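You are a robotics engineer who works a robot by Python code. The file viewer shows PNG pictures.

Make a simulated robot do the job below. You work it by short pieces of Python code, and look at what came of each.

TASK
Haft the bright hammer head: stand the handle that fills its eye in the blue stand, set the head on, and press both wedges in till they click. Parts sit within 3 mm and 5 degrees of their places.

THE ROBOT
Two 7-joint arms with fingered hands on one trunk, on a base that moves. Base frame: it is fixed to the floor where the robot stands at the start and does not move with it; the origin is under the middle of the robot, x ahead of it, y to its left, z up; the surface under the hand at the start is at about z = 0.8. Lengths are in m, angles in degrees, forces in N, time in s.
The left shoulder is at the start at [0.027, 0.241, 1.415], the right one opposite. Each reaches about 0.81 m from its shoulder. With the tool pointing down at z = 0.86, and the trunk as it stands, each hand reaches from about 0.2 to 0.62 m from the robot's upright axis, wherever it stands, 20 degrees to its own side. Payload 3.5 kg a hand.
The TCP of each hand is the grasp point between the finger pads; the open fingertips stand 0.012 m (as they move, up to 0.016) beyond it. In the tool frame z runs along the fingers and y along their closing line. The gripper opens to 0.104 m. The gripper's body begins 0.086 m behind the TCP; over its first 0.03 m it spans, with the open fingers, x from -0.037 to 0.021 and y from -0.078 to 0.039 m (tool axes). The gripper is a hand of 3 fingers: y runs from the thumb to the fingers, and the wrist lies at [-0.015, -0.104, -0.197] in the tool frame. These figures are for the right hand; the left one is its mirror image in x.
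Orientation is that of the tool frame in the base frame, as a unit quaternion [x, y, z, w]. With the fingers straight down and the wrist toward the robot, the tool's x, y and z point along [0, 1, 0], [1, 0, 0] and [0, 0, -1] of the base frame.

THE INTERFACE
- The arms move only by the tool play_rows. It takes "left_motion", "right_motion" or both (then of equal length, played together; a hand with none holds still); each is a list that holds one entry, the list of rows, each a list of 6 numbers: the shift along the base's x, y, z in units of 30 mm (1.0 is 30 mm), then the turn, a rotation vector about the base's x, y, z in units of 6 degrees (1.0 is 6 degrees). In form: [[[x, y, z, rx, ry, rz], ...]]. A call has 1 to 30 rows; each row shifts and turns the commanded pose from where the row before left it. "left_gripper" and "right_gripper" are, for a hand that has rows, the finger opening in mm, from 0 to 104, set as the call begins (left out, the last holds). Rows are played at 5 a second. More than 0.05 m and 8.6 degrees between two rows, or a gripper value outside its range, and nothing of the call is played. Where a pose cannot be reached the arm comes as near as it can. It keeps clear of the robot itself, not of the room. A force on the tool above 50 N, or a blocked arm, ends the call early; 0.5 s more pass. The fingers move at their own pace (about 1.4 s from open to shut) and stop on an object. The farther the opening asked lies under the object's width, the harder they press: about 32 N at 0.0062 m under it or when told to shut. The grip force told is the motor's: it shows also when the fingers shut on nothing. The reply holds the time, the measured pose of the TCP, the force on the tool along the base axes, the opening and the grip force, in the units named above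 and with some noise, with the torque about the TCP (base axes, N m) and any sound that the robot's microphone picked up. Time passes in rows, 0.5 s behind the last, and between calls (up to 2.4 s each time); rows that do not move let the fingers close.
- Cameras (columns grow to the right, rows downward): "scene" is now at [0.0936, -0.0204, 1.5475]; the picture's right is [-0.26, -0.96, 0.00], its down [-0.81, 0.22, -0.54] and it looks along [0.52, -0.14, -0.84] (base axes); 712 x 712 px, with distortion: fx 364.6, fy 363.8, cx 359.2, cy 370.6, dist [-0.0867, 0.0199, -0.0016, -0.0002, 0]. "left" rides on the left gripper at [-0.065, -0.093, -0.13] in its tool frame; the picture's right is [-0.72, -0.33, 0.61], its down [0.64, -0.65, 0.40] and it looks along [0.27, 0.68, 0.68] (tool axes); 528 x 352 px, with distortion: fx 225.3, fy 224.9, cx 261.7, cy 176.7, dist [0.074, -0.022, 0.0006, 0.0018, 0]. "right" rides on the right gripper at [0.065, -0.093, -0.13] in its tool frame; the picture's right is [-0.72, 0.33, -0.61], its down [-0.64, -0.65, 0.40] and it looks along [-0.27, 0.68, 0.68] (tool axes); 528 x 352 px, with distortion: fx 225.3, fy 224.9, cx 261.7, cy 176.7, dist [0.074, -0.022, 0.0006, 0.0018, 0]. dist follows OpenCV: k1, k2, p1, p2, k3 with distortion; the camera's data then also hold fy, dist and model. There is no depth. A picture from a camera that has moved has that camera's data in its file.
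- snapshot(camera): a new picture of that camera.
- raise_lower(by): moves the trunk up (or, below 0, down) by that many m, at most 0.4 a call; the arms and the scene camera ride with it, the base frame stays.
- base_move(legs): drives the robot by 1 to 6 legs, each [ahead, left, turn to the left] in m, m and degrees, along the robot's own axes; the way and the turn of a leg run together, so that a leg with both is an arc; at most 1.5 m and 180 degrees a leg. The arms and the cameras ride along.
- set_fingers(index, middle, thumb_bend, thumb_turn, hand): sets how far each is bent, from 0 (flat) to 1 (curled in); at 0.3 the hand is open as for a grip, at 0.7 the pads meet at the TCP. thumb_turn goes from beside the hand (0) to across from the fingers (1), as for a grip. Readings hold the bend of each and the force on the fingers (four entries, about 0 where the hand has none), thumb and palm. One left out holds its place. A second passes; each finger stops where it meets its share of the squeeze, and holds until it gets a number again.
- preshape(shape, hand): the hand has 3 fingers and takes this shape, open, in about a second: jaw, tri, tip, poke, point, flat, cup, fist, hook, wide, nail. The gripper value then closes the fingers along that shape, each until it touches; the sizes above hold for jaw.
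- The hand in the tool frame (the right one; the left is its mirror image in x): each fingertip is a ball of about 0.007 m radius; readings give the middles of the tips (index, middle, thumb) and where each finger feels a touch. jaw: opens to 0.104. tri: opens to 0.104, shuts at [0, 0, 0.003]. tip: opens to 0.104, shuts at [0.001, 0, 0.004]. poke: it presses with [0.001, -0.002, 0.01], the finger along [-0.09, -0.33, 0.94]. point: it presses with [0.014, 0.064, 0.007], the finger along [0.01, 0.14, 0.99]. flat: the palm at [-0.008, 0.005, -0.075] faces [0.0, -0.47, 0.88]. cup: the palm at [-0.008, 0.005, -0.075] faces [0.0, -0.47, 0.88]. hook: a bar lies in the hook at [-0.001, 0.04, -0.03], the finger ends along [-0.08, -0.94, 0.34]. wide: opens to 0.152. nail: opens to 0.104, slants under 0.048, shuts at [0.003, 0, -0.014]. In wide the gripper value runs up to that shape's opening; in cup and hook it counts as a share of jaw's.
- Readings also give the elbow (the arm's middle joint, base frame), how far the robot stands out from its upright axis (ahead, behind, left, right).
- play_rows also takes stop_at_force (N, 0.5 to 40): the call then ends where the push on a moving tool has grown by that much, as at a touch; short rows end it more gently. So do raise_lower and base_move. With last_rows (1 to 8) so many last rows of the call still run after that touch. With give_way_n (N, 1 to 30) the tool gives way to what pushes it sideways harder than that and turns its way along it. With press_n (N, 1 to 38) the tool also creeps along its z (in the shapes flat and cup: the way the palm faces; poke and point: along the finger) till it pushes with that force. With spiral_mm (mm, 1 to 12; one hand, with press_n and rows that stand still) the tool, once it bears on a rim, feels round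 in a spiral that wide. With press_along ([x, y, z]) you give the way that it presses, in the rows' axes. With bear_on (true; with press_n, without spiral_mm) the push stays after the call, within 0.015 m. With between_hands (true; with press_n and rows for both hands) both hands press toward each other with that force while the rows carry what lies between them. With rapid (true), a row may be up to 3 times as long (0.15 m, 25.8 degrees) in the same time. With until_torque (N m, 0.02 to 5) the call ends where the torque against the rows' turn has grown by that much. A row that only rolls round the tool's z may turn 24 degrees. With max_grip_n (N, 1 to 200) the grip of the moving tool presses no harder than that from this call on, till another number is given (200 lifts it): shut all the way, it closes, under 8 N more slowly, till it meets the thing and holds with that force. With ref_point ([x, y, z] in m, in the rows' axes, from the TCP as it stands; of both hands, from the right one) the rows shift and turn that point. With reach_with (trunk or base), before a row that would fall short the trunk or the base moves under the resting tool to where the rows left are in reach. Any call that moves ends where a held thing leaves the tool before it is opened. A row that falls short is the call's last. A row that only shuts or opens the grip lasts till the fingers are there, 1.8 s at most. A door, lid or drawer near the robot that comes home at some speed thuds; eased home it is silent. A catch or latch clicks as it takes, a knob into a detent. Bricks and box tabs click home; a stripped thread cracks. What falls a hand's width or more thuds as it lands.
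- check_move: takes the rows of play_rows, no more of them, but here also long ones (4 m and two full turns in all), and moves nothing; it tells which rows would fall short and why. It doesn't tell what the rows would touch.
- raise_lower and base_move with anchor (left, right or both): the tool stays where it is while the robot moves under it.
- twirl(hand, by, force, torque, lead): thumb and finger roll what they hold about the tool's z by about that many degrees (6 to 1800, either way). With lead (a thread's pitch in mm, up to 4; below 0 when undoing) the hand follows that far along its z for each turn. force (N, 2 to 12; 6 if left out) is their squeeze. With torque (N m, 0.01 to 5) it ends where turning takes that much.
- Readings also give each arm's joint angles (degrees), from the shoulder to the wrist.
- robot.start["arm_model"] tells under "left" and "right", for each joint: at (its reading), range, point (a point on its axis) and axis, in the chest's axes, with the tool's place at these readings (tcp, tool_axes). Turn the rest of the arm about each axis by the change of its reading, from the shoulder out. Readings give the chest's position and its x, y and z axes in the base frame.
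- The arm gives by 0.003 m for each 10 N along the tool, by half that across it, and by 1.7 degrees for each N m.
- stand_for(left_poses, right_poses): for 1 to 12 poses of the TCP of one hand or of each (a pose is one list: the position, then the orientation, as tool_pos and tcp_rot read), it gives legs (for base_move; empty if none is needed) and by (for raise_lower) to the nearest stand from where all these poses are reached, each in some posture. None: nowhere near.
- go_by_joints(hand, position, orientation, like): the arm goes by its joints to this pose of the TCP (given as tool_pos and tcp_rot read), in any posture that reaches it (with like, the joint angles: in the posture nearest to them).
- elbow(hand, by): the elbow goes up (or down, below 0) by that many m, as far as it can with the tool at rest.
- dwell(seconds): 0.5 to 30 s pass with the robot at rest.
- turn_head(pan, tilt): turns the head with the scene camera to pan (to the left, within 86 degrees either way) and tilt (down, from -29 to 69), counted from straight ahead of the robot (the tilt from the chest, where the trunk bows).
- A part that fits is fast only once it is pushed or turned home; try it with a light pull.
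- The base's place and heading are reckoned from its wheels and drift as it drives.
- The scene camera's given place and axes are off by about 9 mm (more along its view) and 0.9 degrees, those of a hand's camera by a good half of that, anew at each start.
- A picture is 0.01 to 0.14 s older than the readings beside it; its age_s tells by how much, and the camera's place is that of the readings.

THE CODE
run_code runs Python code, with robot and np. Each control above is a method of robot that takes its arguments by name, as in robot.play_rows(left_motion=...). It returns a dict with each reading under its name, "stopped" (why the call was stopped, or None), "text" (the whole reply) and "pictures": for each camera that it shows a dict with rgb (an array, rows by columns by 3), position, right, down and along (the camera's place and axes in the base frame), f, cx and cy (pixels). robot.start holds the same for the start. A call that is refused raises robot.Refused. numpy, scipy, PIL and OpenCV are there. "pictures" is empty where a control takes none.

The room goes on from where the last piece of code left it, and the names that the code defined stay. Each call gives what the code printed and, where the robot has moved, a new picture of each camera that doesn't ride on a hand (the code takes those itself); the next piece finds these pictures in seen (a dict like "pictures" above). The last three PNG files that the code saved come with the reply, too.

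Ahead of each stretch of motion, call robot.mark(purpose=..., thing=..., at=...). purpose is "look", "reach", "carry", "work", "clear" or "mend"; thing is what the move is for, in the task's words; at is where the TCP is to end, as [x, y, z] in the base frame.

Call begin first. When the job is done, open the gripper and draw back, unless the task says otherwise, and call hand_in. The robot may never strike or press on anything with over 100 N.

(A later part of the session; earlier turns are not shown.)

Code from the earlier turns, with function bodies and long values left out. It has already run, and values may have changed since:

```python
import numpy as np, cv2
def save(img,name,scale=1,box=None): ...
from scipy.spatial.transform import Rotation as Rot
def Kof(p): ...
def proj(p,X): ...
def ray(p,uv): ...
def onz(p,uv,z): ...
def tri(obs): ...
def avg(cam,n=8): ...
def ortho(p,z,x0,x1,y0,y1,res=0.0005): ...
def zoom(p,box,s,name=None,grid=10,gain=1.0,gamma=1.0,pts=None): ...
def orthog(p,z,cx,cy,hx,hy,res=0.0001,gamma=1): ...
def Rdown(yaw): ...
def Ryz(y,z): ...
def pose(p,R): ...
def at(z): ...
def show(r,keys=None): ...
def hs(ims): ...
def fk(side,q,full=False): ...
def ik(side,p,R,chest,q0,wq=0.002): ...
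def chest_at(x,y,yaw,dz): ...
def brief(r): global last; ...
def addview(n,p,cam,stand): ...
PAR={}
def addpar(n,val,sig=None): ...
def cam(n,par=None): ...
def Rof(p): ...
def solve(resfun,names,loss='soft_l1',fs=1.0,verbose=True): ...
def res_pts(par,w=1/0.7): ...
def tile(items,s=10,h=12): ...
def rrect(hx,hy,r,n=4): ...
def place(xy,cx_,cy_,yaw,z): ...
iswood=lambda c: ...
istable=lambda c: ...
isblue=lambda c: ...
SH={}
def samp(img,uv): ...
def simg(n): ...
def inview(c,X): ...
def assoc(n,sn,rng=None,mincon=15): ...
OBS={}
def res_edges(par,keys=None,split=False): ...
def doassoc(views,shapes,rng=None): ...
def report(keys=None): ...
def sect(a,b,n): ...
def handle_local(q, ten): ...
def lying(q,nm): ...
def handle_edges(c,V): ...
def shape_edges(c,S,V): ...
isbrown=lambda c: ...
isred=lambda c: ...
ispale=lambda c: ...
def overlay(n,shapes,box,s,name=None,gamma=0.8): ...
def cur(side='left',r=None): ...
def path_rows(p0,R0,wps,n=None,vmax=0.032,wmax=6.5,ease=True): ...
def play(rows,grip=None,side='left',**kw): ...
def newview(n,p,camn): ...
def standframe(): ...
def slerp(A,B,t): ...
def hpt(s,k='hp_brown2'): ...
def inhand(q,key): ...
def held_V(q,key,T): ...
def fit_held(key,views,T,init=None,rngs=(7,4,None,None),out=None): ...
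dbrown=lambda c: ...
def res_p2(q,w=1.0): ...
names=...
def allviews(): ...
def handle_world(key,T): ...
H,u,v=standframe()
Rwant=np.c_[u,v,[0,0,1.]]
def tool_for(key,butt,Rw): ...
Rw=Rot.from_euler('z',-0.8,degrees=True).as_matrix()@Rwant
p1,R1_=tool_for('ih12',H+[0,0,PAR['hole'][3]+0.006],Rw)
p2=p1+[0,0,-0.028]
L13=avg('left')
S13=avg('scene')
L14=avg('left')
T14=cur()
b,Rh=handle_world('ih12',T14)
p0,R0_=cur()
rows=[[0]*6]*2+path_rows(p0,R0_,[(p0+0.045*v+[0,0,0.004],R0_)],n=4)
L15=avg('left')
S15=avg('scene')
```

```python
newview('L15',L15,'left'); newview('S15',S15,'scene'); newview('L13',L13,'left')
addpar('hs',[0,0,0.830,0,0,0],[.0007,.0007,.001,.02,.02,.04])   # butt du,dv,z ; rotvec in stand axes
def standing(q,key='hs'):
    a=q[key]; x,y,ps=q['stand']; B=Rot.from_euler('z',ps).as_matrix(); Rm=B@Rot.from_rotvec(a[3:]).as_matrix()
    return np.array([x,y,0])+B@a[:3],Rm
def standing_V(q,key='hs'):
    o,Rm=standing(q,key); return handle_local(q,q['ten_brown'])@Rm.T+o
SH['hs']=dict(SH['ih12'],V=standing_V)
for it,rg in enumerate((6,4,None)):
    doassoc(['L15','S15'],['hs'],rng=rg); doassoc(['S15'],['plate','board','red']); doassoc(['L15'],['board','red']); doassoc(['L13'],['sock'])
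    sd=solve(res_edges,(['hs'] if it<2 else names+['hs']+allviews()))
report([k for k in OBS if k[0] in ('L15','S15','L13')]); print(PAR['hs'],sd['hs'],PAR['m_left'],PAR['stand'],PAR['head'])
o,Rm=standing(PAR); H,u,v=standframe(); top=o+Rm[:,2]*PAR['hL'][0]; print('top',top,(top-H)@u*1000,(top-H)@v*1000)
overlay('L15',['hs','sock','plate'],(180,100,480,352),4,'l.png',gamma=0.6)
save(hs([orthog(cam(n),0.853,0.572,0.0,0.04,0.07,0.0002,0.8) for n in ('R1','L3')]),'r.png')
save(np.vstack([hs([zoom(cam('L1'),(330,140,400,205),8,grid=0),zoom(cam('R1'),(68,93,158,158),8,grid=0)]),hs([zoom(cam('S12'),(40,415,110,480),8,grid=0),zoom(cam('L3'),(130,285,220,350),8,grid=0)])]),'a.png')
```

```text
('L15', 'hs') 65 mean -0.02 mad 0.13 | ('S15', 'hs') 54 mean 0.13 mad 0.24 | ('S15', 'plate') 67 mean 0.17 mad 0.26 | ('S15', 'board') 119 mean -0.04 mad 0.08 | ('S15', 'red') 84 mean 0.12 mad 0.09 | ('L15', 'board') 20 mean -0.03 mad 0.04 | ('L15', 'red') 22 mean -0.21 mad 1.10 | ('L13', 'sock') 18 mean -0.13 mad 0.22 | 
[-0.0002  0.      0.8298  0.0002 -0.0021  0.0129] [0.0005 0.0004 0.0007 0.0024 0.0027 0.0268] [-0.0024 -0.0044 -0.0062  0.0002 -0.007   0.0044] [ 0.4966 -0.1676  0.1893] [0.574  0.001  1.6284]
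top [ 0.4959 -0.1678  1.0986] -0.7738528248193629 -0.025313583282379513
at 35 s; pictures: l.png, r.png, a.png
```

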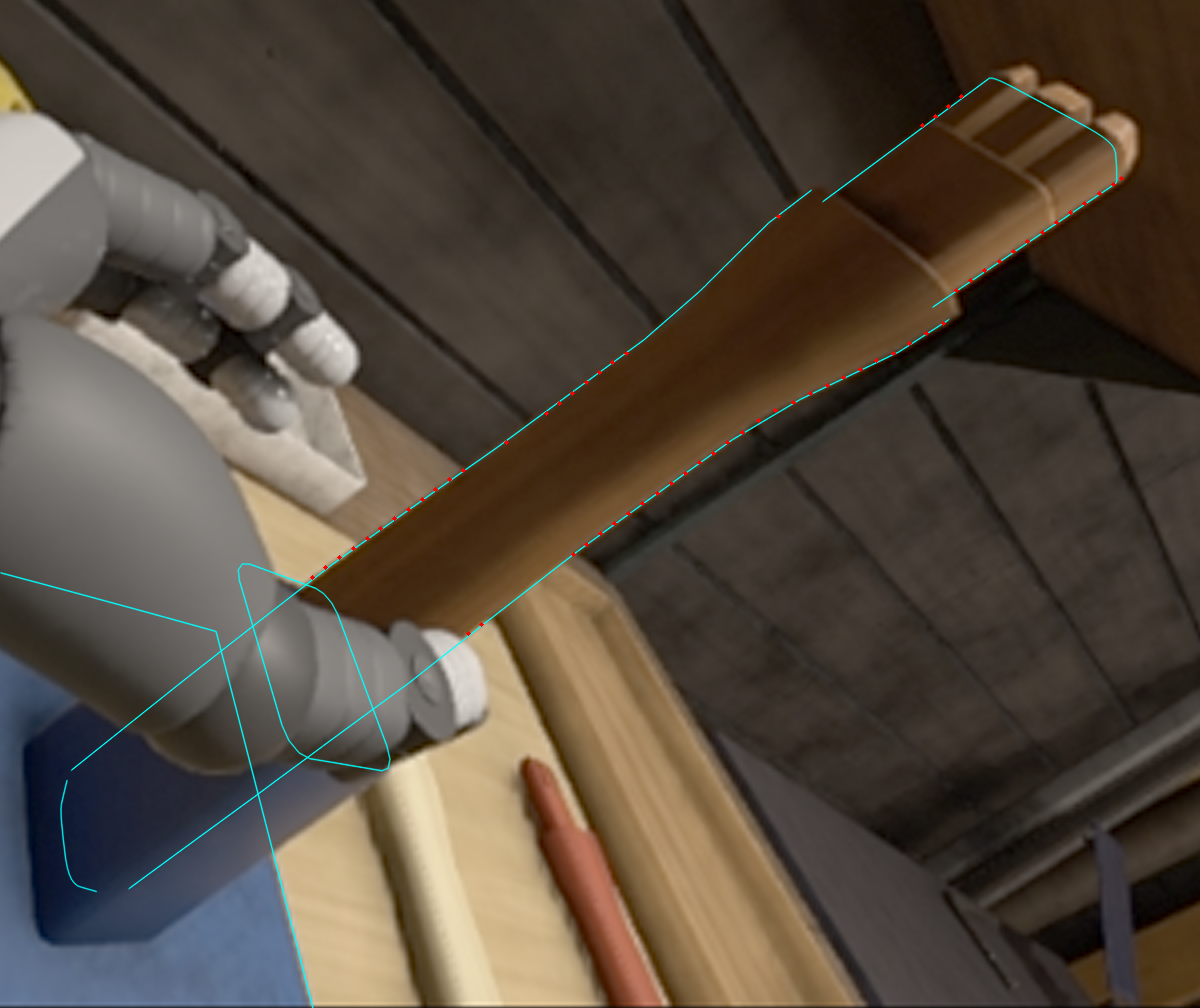

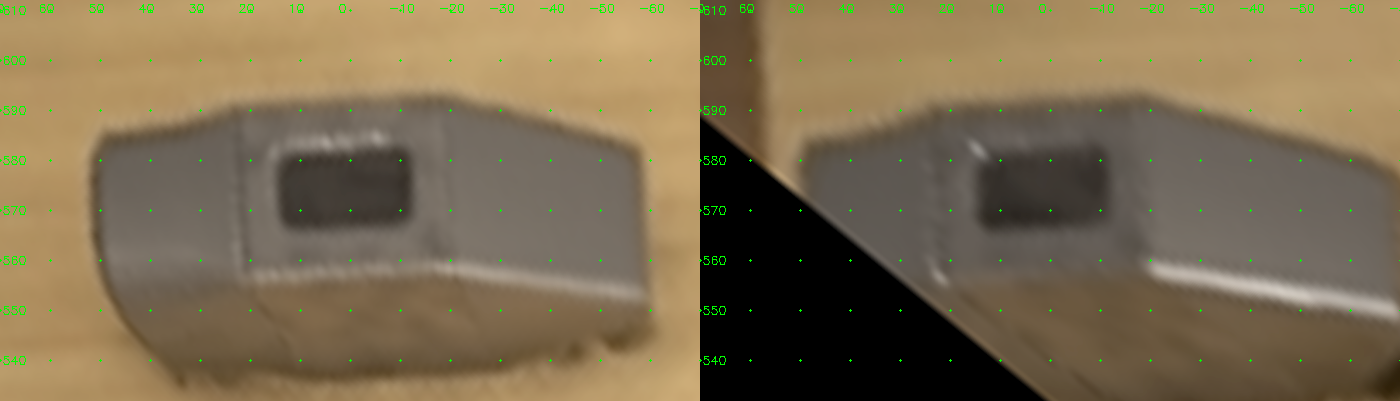

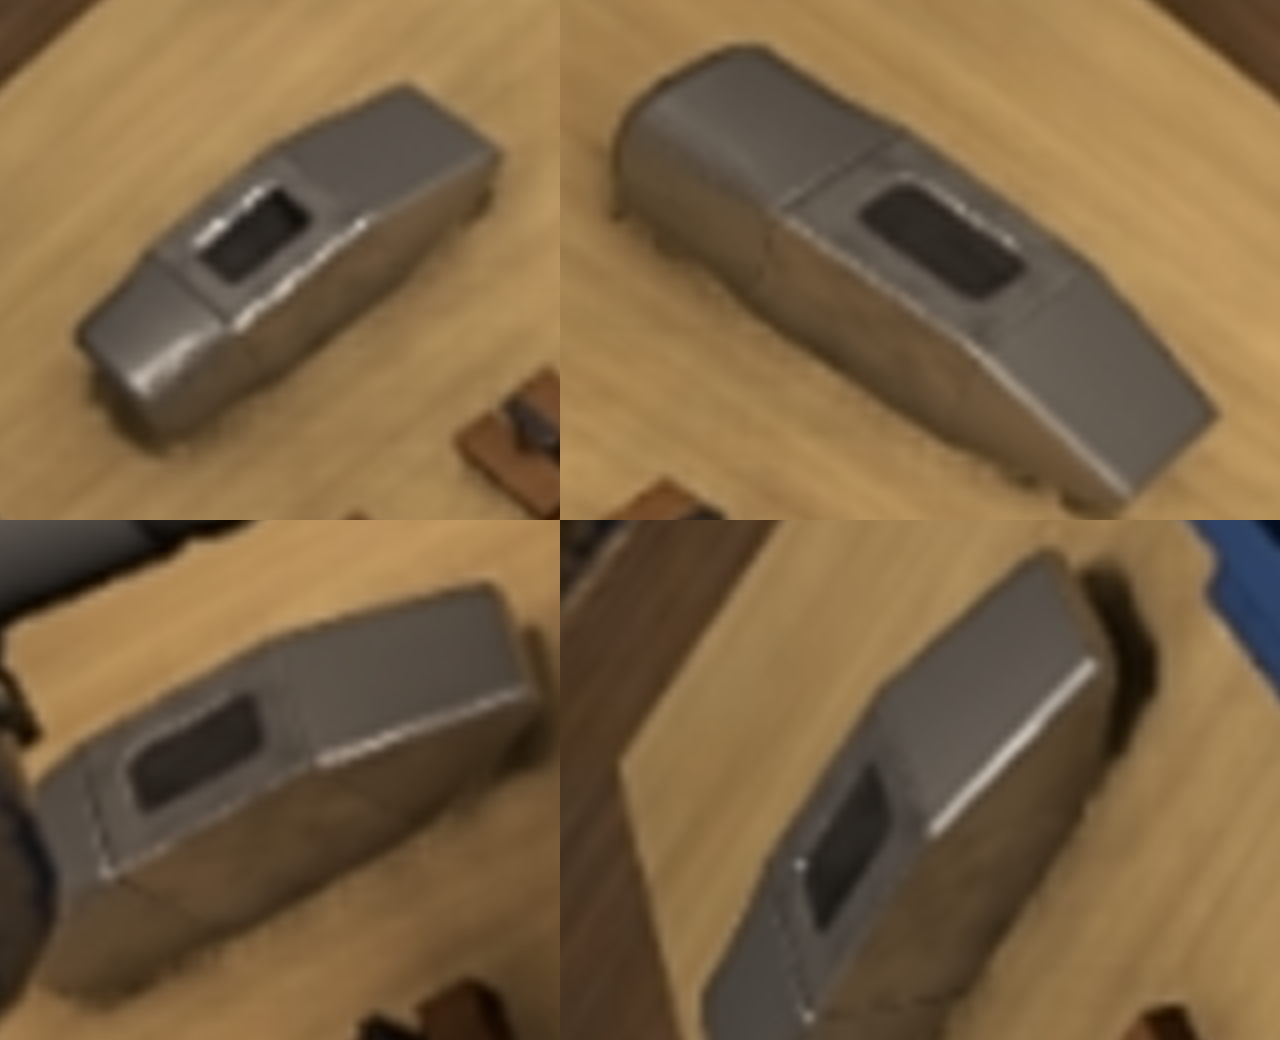

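```python
p0,R0_=cur(); hx,hy,hyaw=PAR['head']; hyaw=np.radians(92.8); Rh_=Rdown(np.degrees(hyaw)-90)
tgt=np.array([hx,hy,0.836])
wps=[([0.53,-0.06,0.955],slerp(R0_,Rh_,0.45)),([hx-0.004,hy-0.006,0.905],slerp(R0_,Rh_,0.93)),([hx,hy,0.868],Rh_),(tgt,Rh_)]
rows=path_rows(p0,R0_,wps,vmax=0.02,wmax=6.5)
c=robot.check_move(left_motion=[rows]); print(len(rows),c['text'])
if c['text'].startswith('every row'):
    robot.mark(purpose='reach',thing='bright hammer head',at=list(map(float,tgt)))
    r=play(rows,grip=58)
    L16=avg('left');S16=avg('scene',4); T16=cur(); save(L16['rgb'],'l.png',2)
```

```text
19 every row is in reach
left fingertips at the last pose, as now bent (base frame): [[0.609, -0.001, 0.832], [0.608, 0.016, 0.832], [0.536, 0.001, 0.833]]
time_s: 39.3
left_tool_pos: [0.5717, 0.0019, 0.8341]
left_tcp_rot: [0.689, 0.725, -0.002, 0.002]
left_contact_force: [0.1, -0.1, 0.2]
left_ft_torque: [0.01, 0.01, -0.01]
left_finger_gap: 0.0567
left_grasp_force: 0.1
left_shape: jaw
left_bend: [0.48, 0.48, 0.49, 1.0]
left_finger forces: [0.0, 0.0, 0.1, 0.0, 0.0, 0.1]
left_fingertips: [[-0.0065, 0.0357, 0.0041], [0.0114, 0.0361, 0.0041], [-0.0001, -0.0371, 0.0031]]
left_joint angles: [6.4, 52.3, -16.5, 108.3, 21.5, -64.3, 52.0]
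left_elbow: [0.2479, 0.1823, 1.0521]
left joints allow a turn about the tool's z of: [190.0, -190.0]
robot x, y, heading: [0.0223, -0.2406, -17.9]
chest position: [0.0524, -0.2513, 1.2463]
chest axes: [[0.947, -0.3061, -0.0978], [0.3076, 0.9515, 0.0], [0.093, -0.0301, 0.9952]]
at 39 s; pictures: scene, l.png
```

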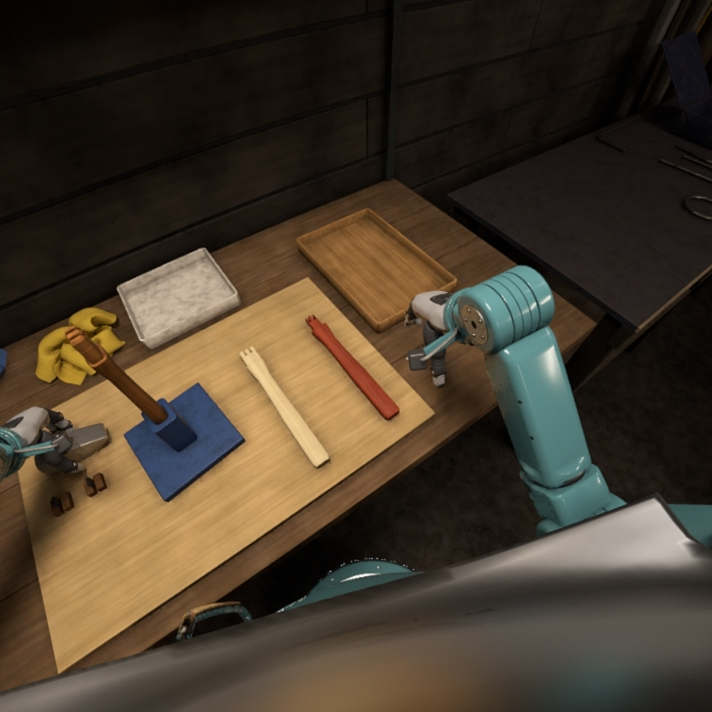

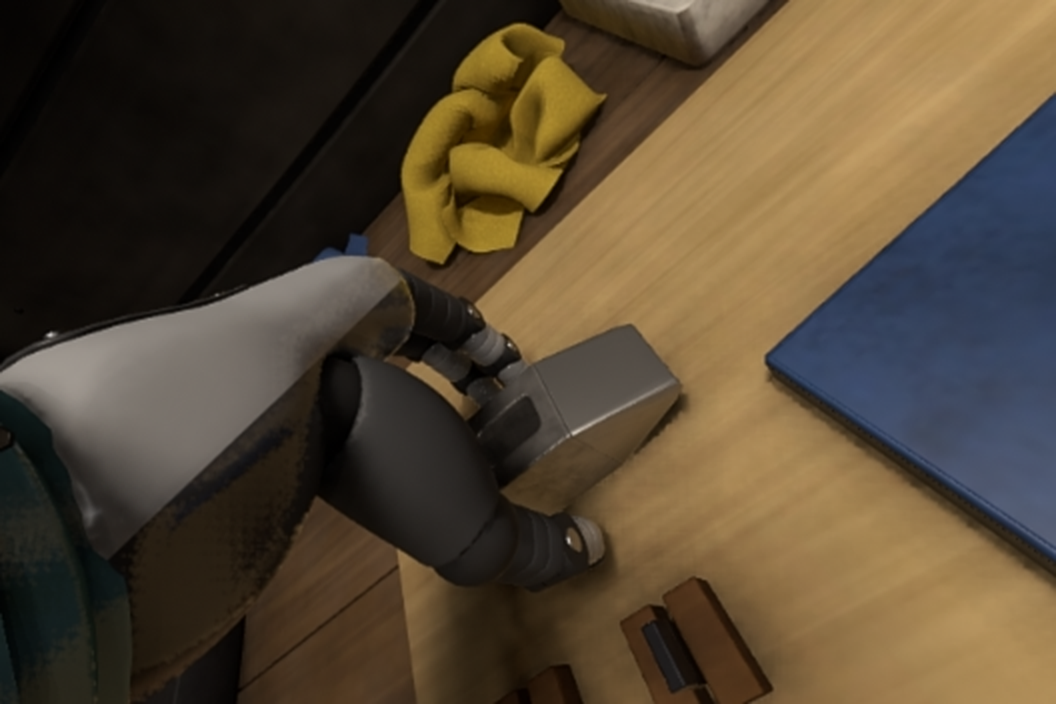

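```python
newview('L16',L16,'left')
save(orthog(cam('L16'),0.853,0.572,-0.015,0.04,0.055,0.0001,0.7),'r.png')
zoom(cam('L16'),(295,280,395,352),12,'a.png',gamma=0.6)
overlay('L16',['eye','plate','board'],(200,130,420,300),5,'l.png',gamma=0.7);
```

```text
at 39 s; pictures: r.png, a.png, l.png
```

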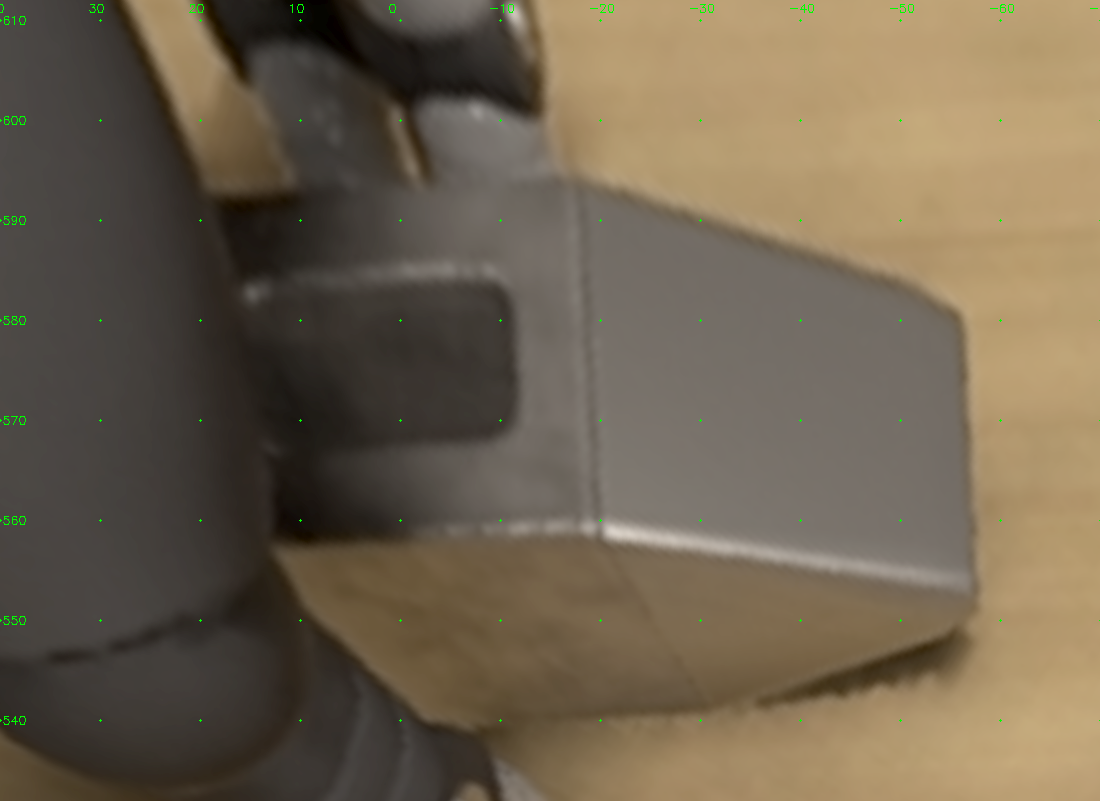

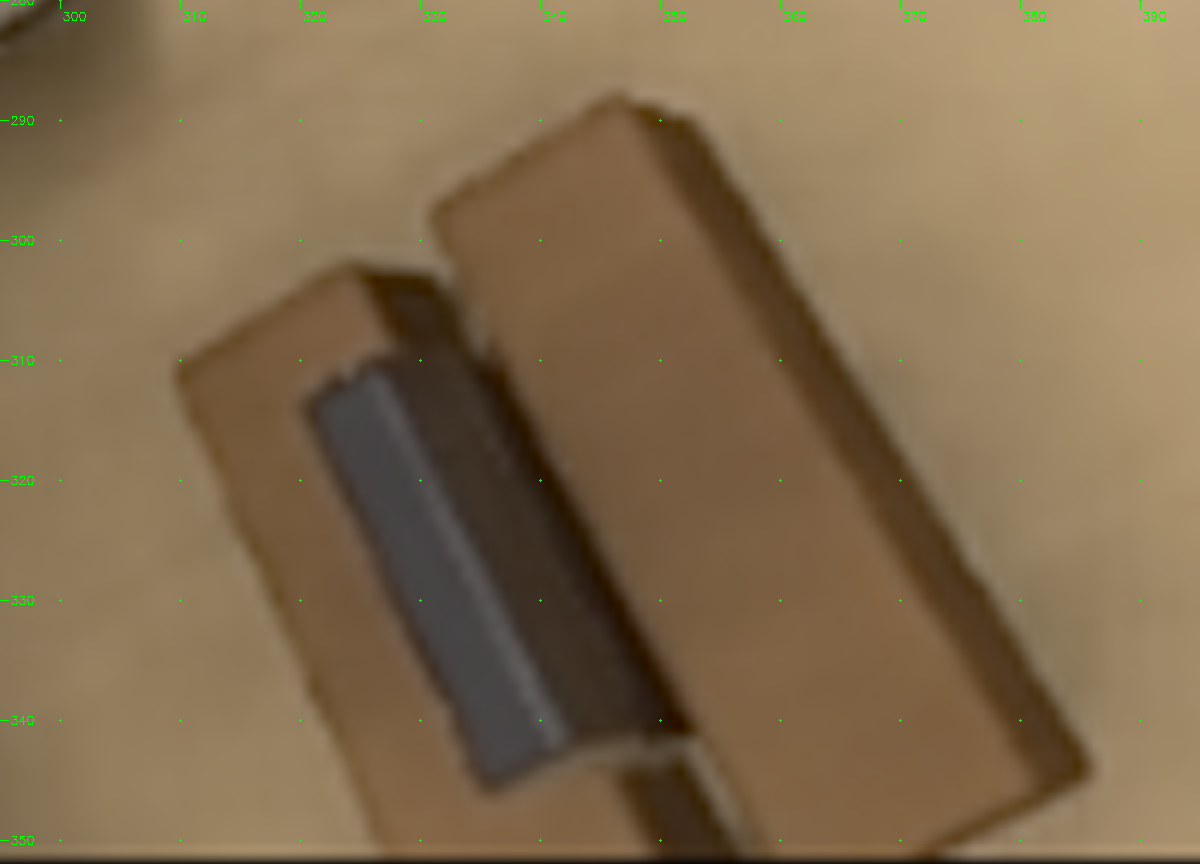

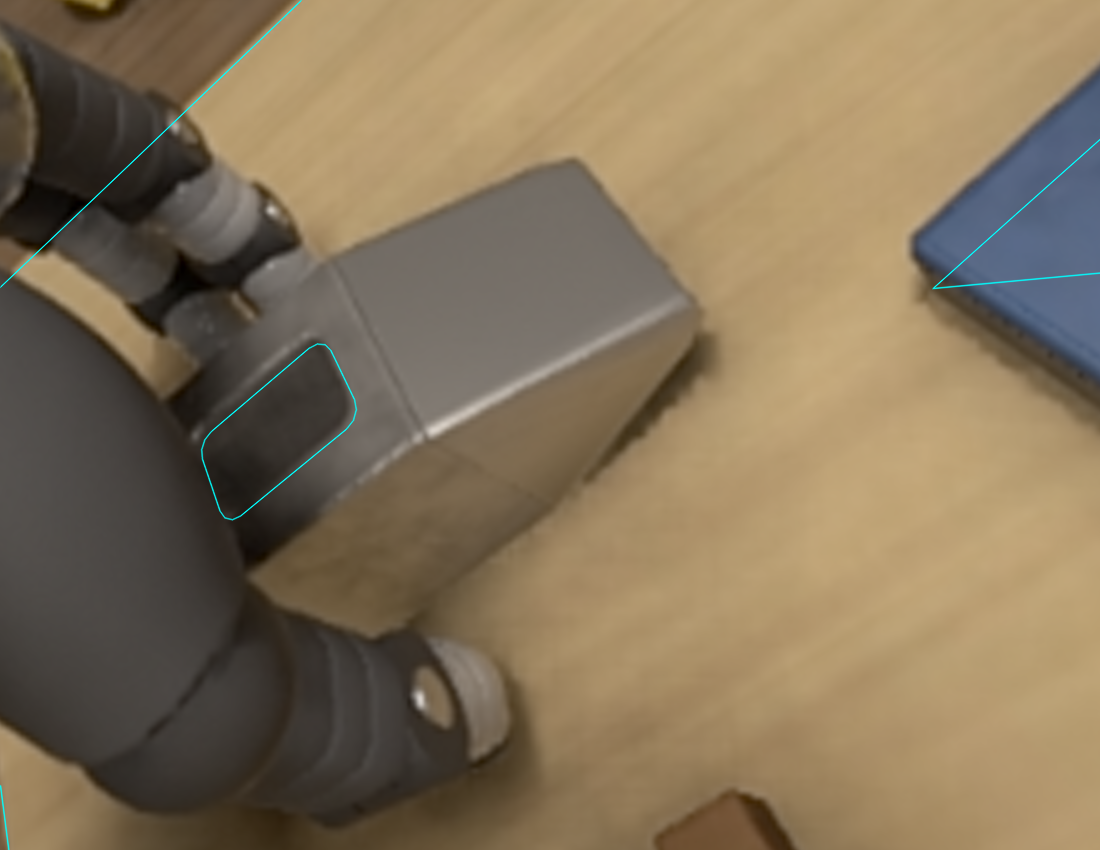

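```python
r=play([[0.1,-0.01,0.03,0,0,0]]+[[0]*6]*5,grip=0,max_grip_n=18)
L17=avg('left'); T17=cur()
if 0.028<r['left_finger_gap']<0.040 and r['left_grasp_force']>12:
    robot.mark(purpose='carry',thing='bright hammer head',at=[0.496,-0.168,1.083])
    r=play([[0,0,0.1,0,0,0],[0,0,0.15,0,0,0],[0,0,0.2,0,0,0]]+[[0]*6]*3)
    L18=avg('left'); T18=cur()
    save(hs([zoom(p,(210,140,360,300),4.5,grid=20,gamma=0.7) for p in (L17,L18)]),'l.png')
```

```text
time_s: 41.0
left_tool_pos: [0.5761, 0.0037, 0.8356]
left_tcp_rot: [0.689, 0.725, -0.002, 0.002]
left_contact_force: [0.9, -0.3, 0.3]
left_mean force: [0.49, -0.17, -0.04]
left_ft_torque: [-0.04, -0.03, 0.0]
left_finger_gap: 0.0293
left_grasp_force: 17.7
left_shape: jaw
left_bend: [0.6, 0.6, 0.57, 1.0]
left_finger forces: [10.3, 4.0, 0.0, 0.1, 13.8, 0.0]
left_fingertips: [[-0.0062, 0.0199, 0.0043], [0.0109, 0.0204, 0.0041], [0.0, -0.0256, 0.0025]]
left_touch: [[-0.0059, 0.0149, 0.0042], [0.0106, 0.0153, 0.0041], [0.0003, -0.0206, 0.0034]]
left_joint angles: [7.2, 52.1, -16.6, 107.7, 22.0, -64.4, 51.4]
left_elbow: [0.2486, 0.1837, 1.0525]
left joints allow a turn about the tool's z of: [190.0, -180.0]
robot x, y, heading: [0.0223, -0.2406, -17.9]
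chest position: [0.0525, -0.2513, 1.2463]
chest axes: [[0.9469, -0.3061, -0.0979], [0.3076, 0.9515, 0.0], [0.0931, -0.0301, 0.9952]]
time_s: 42.4
left_tool_pos: [0.575, 0.004, 0.8507]
left_tcp_rot: [0.689, 0.725, -0.002, 0.002]
left_contact_force: [0.0, 0.5, -8.7]
left_mean force: [-0.11, -0.32, -7.94]
left_ft_torque: [0.0, -0.06, 0.01]
left_finger_gap: 0.0274
left_grasp_force: 18.2
left_shape: jaw
left_bend: [0.6, 0.6, 0.56, 1.0]
left_finger forces: [11.8, 5.5, 0.1, 0.0, 17.0, 0.0]
left_fingertips: [[-0.0048, 0.0192, 0.0043], [0.0109, 0.0204, 0.0041], [0.0, -0.0256, 0.0025]]
left_touch: [[-0.0057, 0.0155, 0.0041], [0.0113, 0.0145, 0.0043], [-0.0003, -0.0205, 0.0035]]
left_joint angles: [7.3, 53.4, -15.6, 109.9, 23.4, -66.3, 51.6]
left_elbow: [0.2502, 0.1884, 1.0564]
left joints allow a turn about the tool's z of: [200.0, -70.0]
robot x, y, heading: [0.0223, -0.2406, -17.9]
chest position: [0.053, -0.2509, 1.2463]
chest axes: [[0.9469, -0.3061, -0.0982], [0.3076, 0.9515, -0.0005], [0.0936, -0.0298, 0.9952]]
at 42 s; pictures: scene, l.png
```

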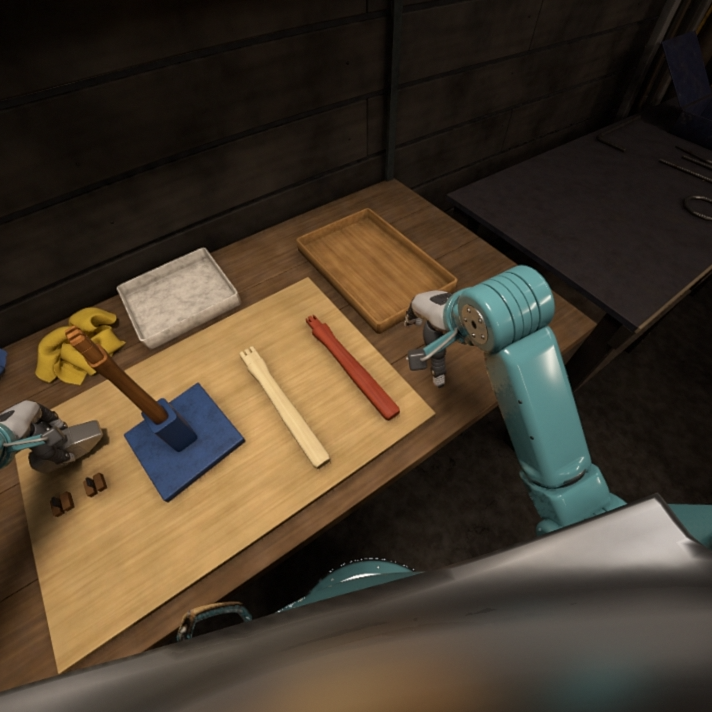

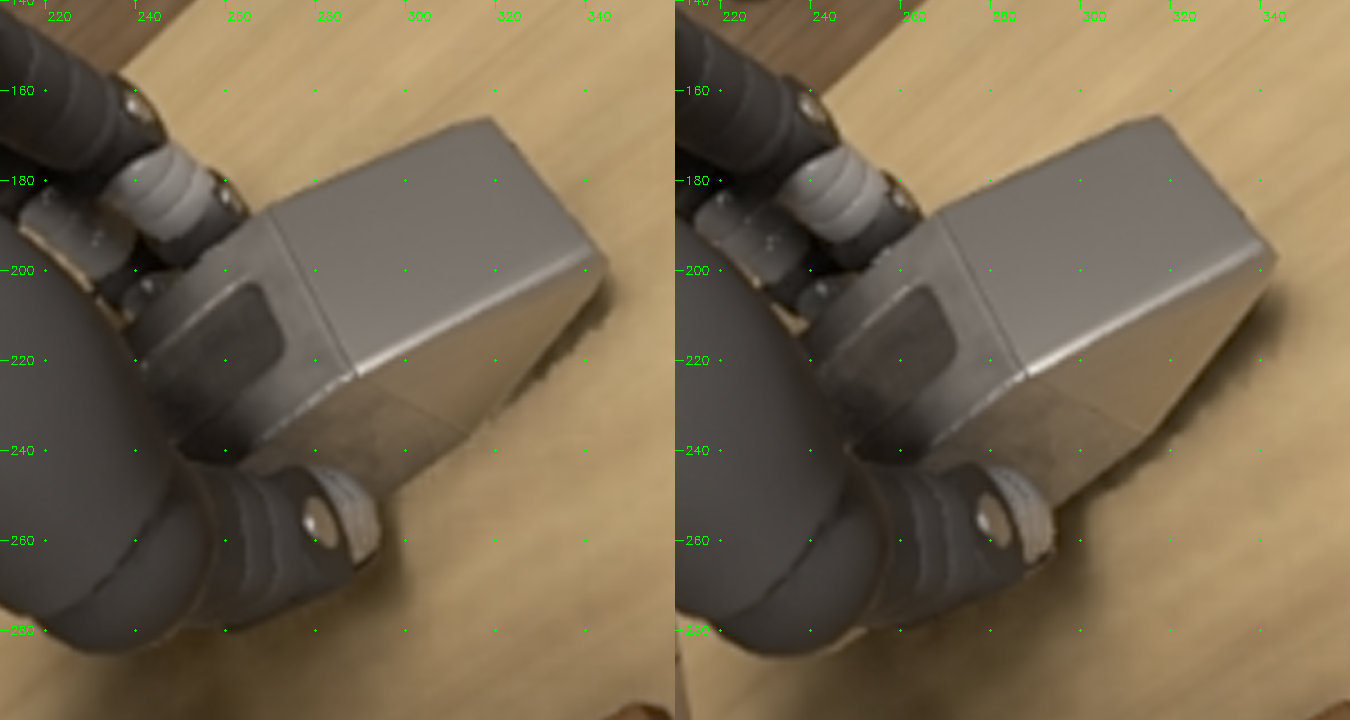

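```python
p0,R0_=cur(); H,u,v=standframe(); psi=np.degrees(PAR['stand'][2])
Rp=Rdown(psi-90); hc=np.array([-0.0025,-0.0028,0.001])   # head centre in tool
o,Rm=standing(PAR); top=o+Rm[:,2]*0.272
hov=np.array([top[0],top[1],top[2]+0.015+0.0185])-Rp@hc; print(top,hov)
wps=[([0.572,0.002,0.93],Rdown(-5)),([0.555,-0.03,1.07],Rdown(-40)),([0.525,-0.10,1.142],Rdown(-68)),(hov,Rp)]
rows=path_rows(p0,R0_,wps,vmax=0.021,wmax=5)
c=robot.check_move(left_motion=[rows+[[0,0,-0.9,0,0,0]]*2]); print(len(rows),c['text'])
if c['text'].startswith('every row'):
    r=play(rows)
    L19=avg('left');S19=avg('scene'); T19=cur(); save(L19['rgb'],'l.png',2); zoom(S19,(0,250,160,410),6,'a.png',grid=20,gamma=0.7)
```

```text
[ 0.4959 -0.1678  1.1018] [ 0.4988 -0.17    1.1363]
22 every row is in reach
left fingertips at the last pose, as now bent (base frame): [[0.498, -0.191, 1.078], [0.514, -0.189, 1.078], [0.495, -0.146, 1.079]]
time_s: 47.2
left_tool_pos: [0.4982, -0.1708, 1.1355]
left_tcp_rot: [0.995, 0.095, 0.001, -0.004]
left_contact_force: [-0.3, -0.2, -9.1]
left_ft_torque: [-0.01, 0.05, -0.02]
left_finger_gap: 0.027
left_grasp_force: 18.3
left_shape: jaw
left_bend: [0.61, 0.6, 0.56, 1.0]
left_finger forces: [11.5, 5.0, 0.1, 0.1, 16.3, 0.1]
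left_fingertips: [[-0.0065, 0.0189, 0.0044], [0.0109, 0.0204, 0.0041], [0.0, -0.0256, 0.0025]]
left_touch: [[-0.0057, 0.0149, 0.0043], [0.0112, 0.0152, 0.0043], [-0.0002, -0.0209, 0.0035]]
left_joint angles: [62.5, 48.0, -26.3, 115.0, 88.5, -95.9, -7.0]
left_elbow: [0.3933, 0.1186, 1.1511]
left joints allow a turn about the tool's z of: [160.0, -190.0]
robot x, y, heading: [0.0223, -0.2405, -17.9]
chest position: [0.0537, -0.2505, 1.2453]
chest axes: [[0.9469, -0.3061, -0.0985], [0.3076, 0.9515, -0.0002], [0.0938, -0.0301, 0.9951]]
at 47 s; pictures: scene, l.png, a.png
```

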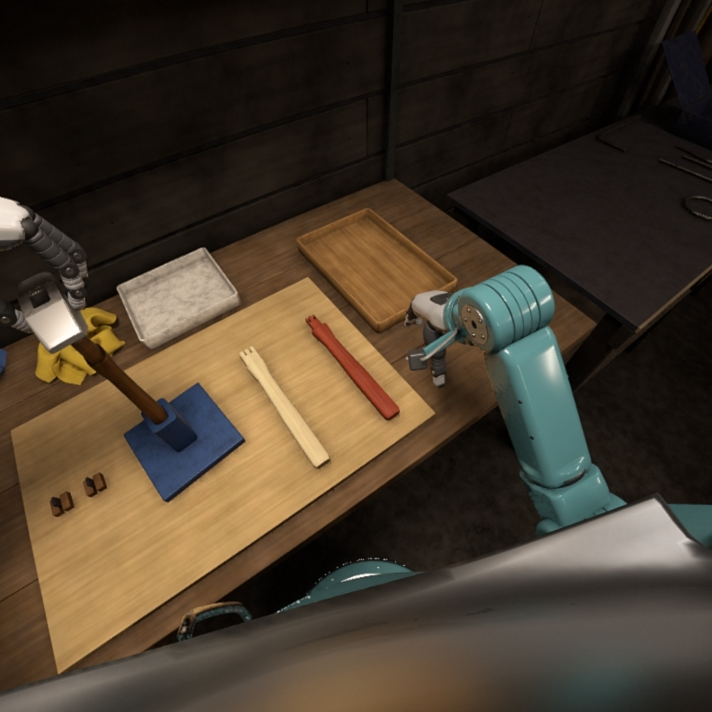

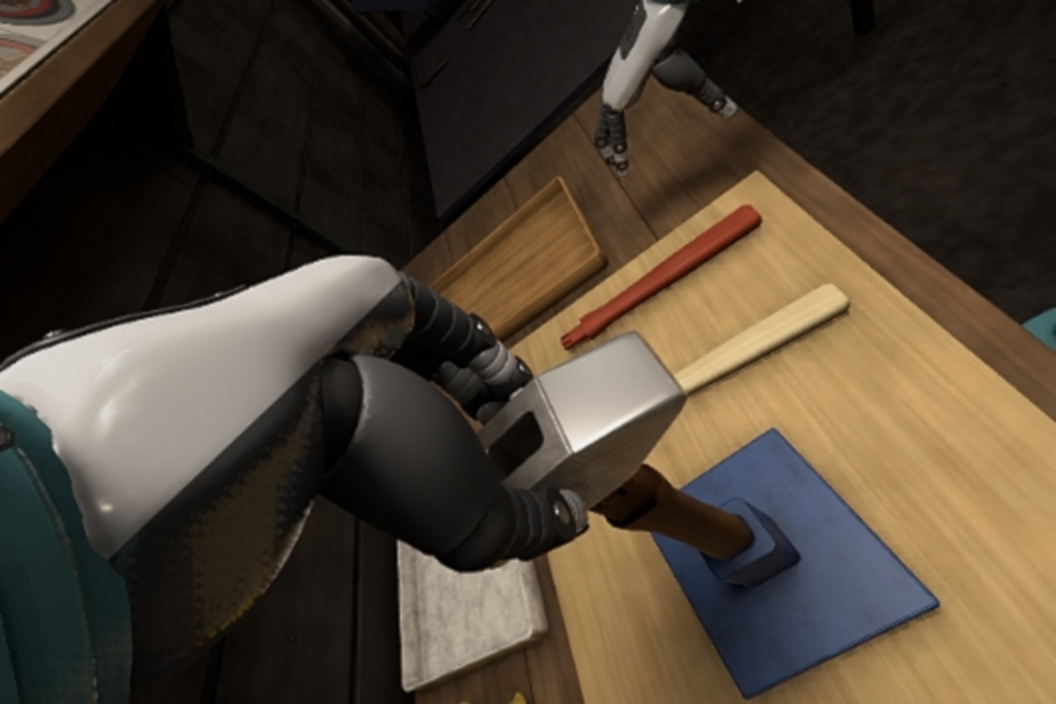

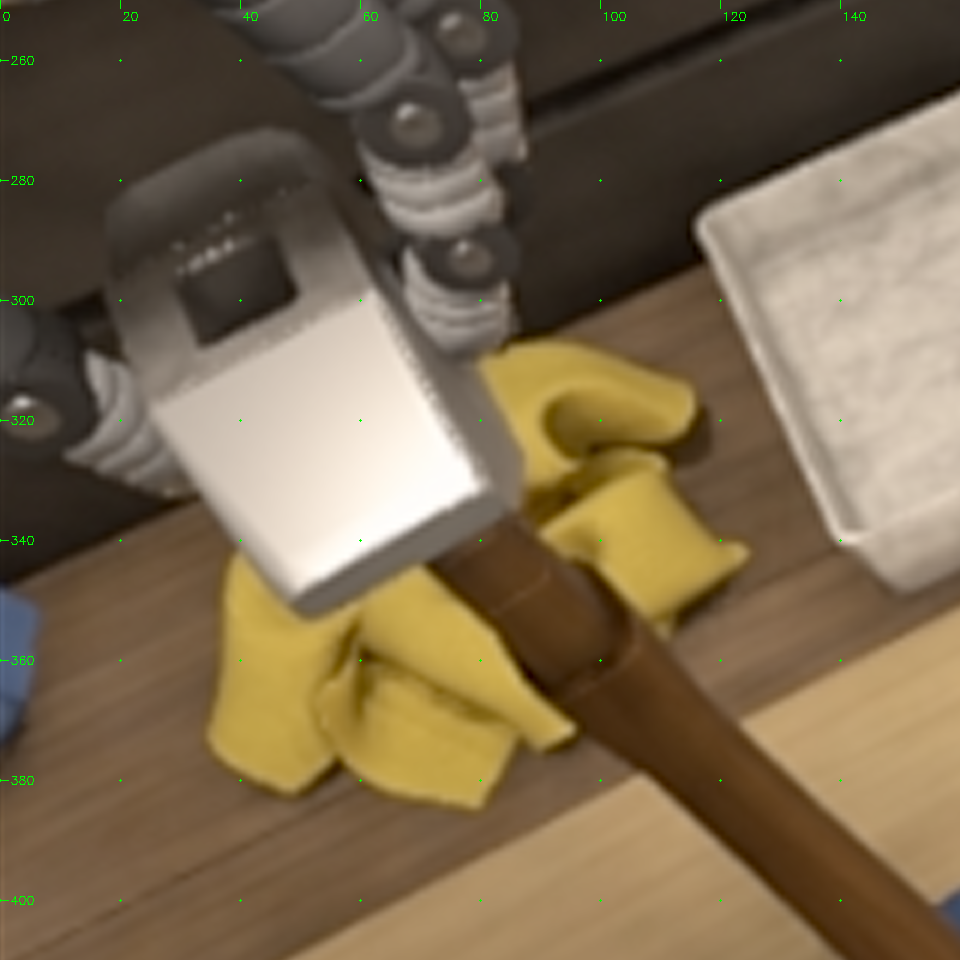

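```python
newview('L19',L19,'left'); newview('S19',S19,'scene'); newview('L17',L17,'left'); newview('L18',L18,'left')
# head model: x to the face, y across, z up; origin at the middle of the eye
addpar('hd',[0.0205,0.018,0.0185,0.055,0.0175,0.003,0.050,0.016],0.002)
def head_local(q):
    bl,bw,bh,pl,pw,ph,fl,fr=q['hd']
    blk=rrect(bw,bh,0.002,3); pe=rrect(pw,ph,0.0015,3); fc=sect(fr,fr,3.5)
    return np.vstack([np.c_[np.full(len(blk),bl),blk],np.c_[np.full(len(blk),-bl),blk],np.c_[np.full(len(pe),-pl),pe],np.c_[np.full(len(fc),fl),fc]])
def eye_local(q):
    e=rrect(q['eye'][0],q['eye'][1],0.003); return np.c_[e,np.full(len(e),q['hd'][2]-0.0005)]
def head_table(q):
    x,y,a=q['head']; return np.array([x,y,q['eye'][2]+0.0005-q['hd'][2]]),Rot.from_euler('z',a).as_matrix()
def xf(L,P): return L@P[1].T+P[0]
isgrey=lambda c:(c[0]<c[2]*1.45)&(c[0]>c[2]*0.95)
SH['headT']=dict(V=lambda q:xf(head_local(q),head_table(q)),kind='hull',ins=isgrey,out=iswood,step=3,w=1,margin=0.5,rng=2.5)
SH['eye']['ins']=lambda c:c[0]<80
for it in range(3):
    doassoc(['L1','R1','L2','L3','S12','S19','L16','L17'],['headT'] ,rng=[4,None,None][it]); OBS.pop(('S19','headT'),None)
    doassoc(['L16'],['eye','board']); doassoc(['L17'],['board']); 
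    doassoc(['L19'],['plate','board','red','hs'],rng=[4,None,None][it]); doassoc(['S19'],['plate','board','red','hs'])
    if 'hd' not in names: names+=['hs','hd']
    sd=solve(res_edges,names+allviews())
report([k for k in OBS if k[0] in ('L16','L17','L19','S19') or k[1]=='headT'])
for k in ('m_left','m_scene','stand','hs','head','eye','hd','v_L19','v_L16','v_L17','v_L12','v_L15','v_S19'): print(k,PAR[k],sd[k])
def head_held(q,key,T):
    a=q[key]; return T[0]+T[1]@a[:3],T[1]@Rot.from_rotvec(a[3:]).as_matrix()@np.diag([1,-1,-1.])
Pt=head_table(PAR); print('in hand at grasp',T17[1].T@(Pt[0]-T17[0]),np.degrees(Rot.from_matrix(T17[1].T@Pt[1]@np.diag([1,-1,-1.])).as_rotvec()))
addpar('hh',np.r_[T17[1].T@(Pt[0]-T17[0]),0,0,0],[.002,.001,.002,.05,.08,.04])
SH['hh']=dict(SH['headT'],V=lambda q:xf(head_local(q),head_held(q,'hh',T19)),out=lambda c:c[0]>c[2]*1.5)
SH['hhe']=dict(SH['eye'],V=lambda q:xf(eye_local(q),head_held(q,'hh',T19)),out=lambda c:(c[0]<190)&isgrey(c))
overlay('L19',['hh','hhe','hs'],(210,140,400,310),6,'l.png',gamma=0.6); overlay('S19',['hh','hhe','hs'],(0,260,130,390),8,'a.png',gamma=0.6);
```

```text
('L1', 'headT') 20 mean -0.01 mad 0.08 | ('R1', 'headT') 34 mean -0.05 mad 0.07 | ('L2', 'headT') 20 mean -0.06 mad 0.16 | ('L3', 'headT') 24 mean -0.01 mad 0.10 | ('S12', 'headT') 21 mean -0.01 mad 0.13 | ('L16', 'headT') 30 mean 0.00 mad 0.12 | ('L17', 'headT') 33 mean -0.02 mad 0.12 | ('L16', 'eye') 38 mean -0.05 mad 0.14 | ('L16', 'board') 36 mean 0.06 mad 0.09 | ('L17', 'board') 36 mean -0.02 mad 0.03 | ('L19', 'plate') 72 mean -0.31 mad 0.51 | ('L19', 'board') 50 mean 0.02 mad 0.18 | ('L19', 'red') 71 mean -0.16 mad 0.26 | ('L19', 'hs') 25 mean 0.05 mad 0.41 | ('S19', 'plate') 70 mean 0.10 mad 0.30 | ('S19', 'board') 144 mean -0.01 mad 0.12 | ('S19', 'red')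 87 mean 0.14 mad 0.09 | ('S19', 'hs') 41 mean 0.14 mad 0.15 | 
m_left [-0.0028 -0.0042 -0.0058  0.0002 -0.0066  0.0036] [0.0005 0.0003 0.0005 0.001  0.0012 0.001 ]
m_scene [-0.0008 -0.0024 -0.0011  0.0024  0.0211 -0.006 ] [0.0008 0.0008 0.0009 0.001  0.0012 0.0013]
stand [ 0.4967 -0.1671  0.1894] [0.0005 0.0003 0.0019]
hs [ 0.0002  0.0002  0.8296  0.0009 -0.0013  0.0182] [0.0004 0.0003 0.0007 0.0019 0.0021 0.0236]
head [0.5743 0.0013 1.6232] [0.0006 0.0005 0.0074]
eye [0.0132 0.008  0.8537] [0.0002 0.0001 0.0006]
hd [0.0206 0.0186 0.019  0.0564 0.0169 0.0032 0.0509 0.0178] [0.0009 0.0003 0.0007 0.0004 0.0009 0.001  0.0006 0.0007]
v_L19 [-0.0005 -0.      0.0004 -0.0002  0.0014 -0.0019] [0.0004 0.0004 0.0003 0.0009 0.0008 0.0009]
v_L16 [ 0.0005  0.0003 -0.0002  0.0003 -0.0005  0.0007] [0.0003 0.0003 0.0003 0.0009 0.0009 0.0009]
v_L17 [-0.0001  0.0003 -0.0001  0.0005  0.0001 -0.0003] [0.0003 0.0003 0.0003 0.0009 0.0009 0.0009]
v_L12 [-0.0002 -0.0003 -0.0002 -0.0005 -0.0001 -0.0002] [0.0003 0.0003 0.0003 0.0009 0.0009 0.001 ]
v_L15 [-0.0001 -0.0005  0.0002 -0.0008 -0.0003  0.0013] [0.0003 0.0003 0.0004 0.0009 0.0009 0.0008]
v_S19 [ 0.      0.      0.     -0.0001 -0.0001 -0.    ] [0.0003 0.0003 0.0003 0.0006 0.0006 0.0007]
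in hand at grasp [-0.0023 -0.002   0.0004] [-0.0085  0.3239 -0.0863]
at 47 s; pictures: l.png, a.png
```

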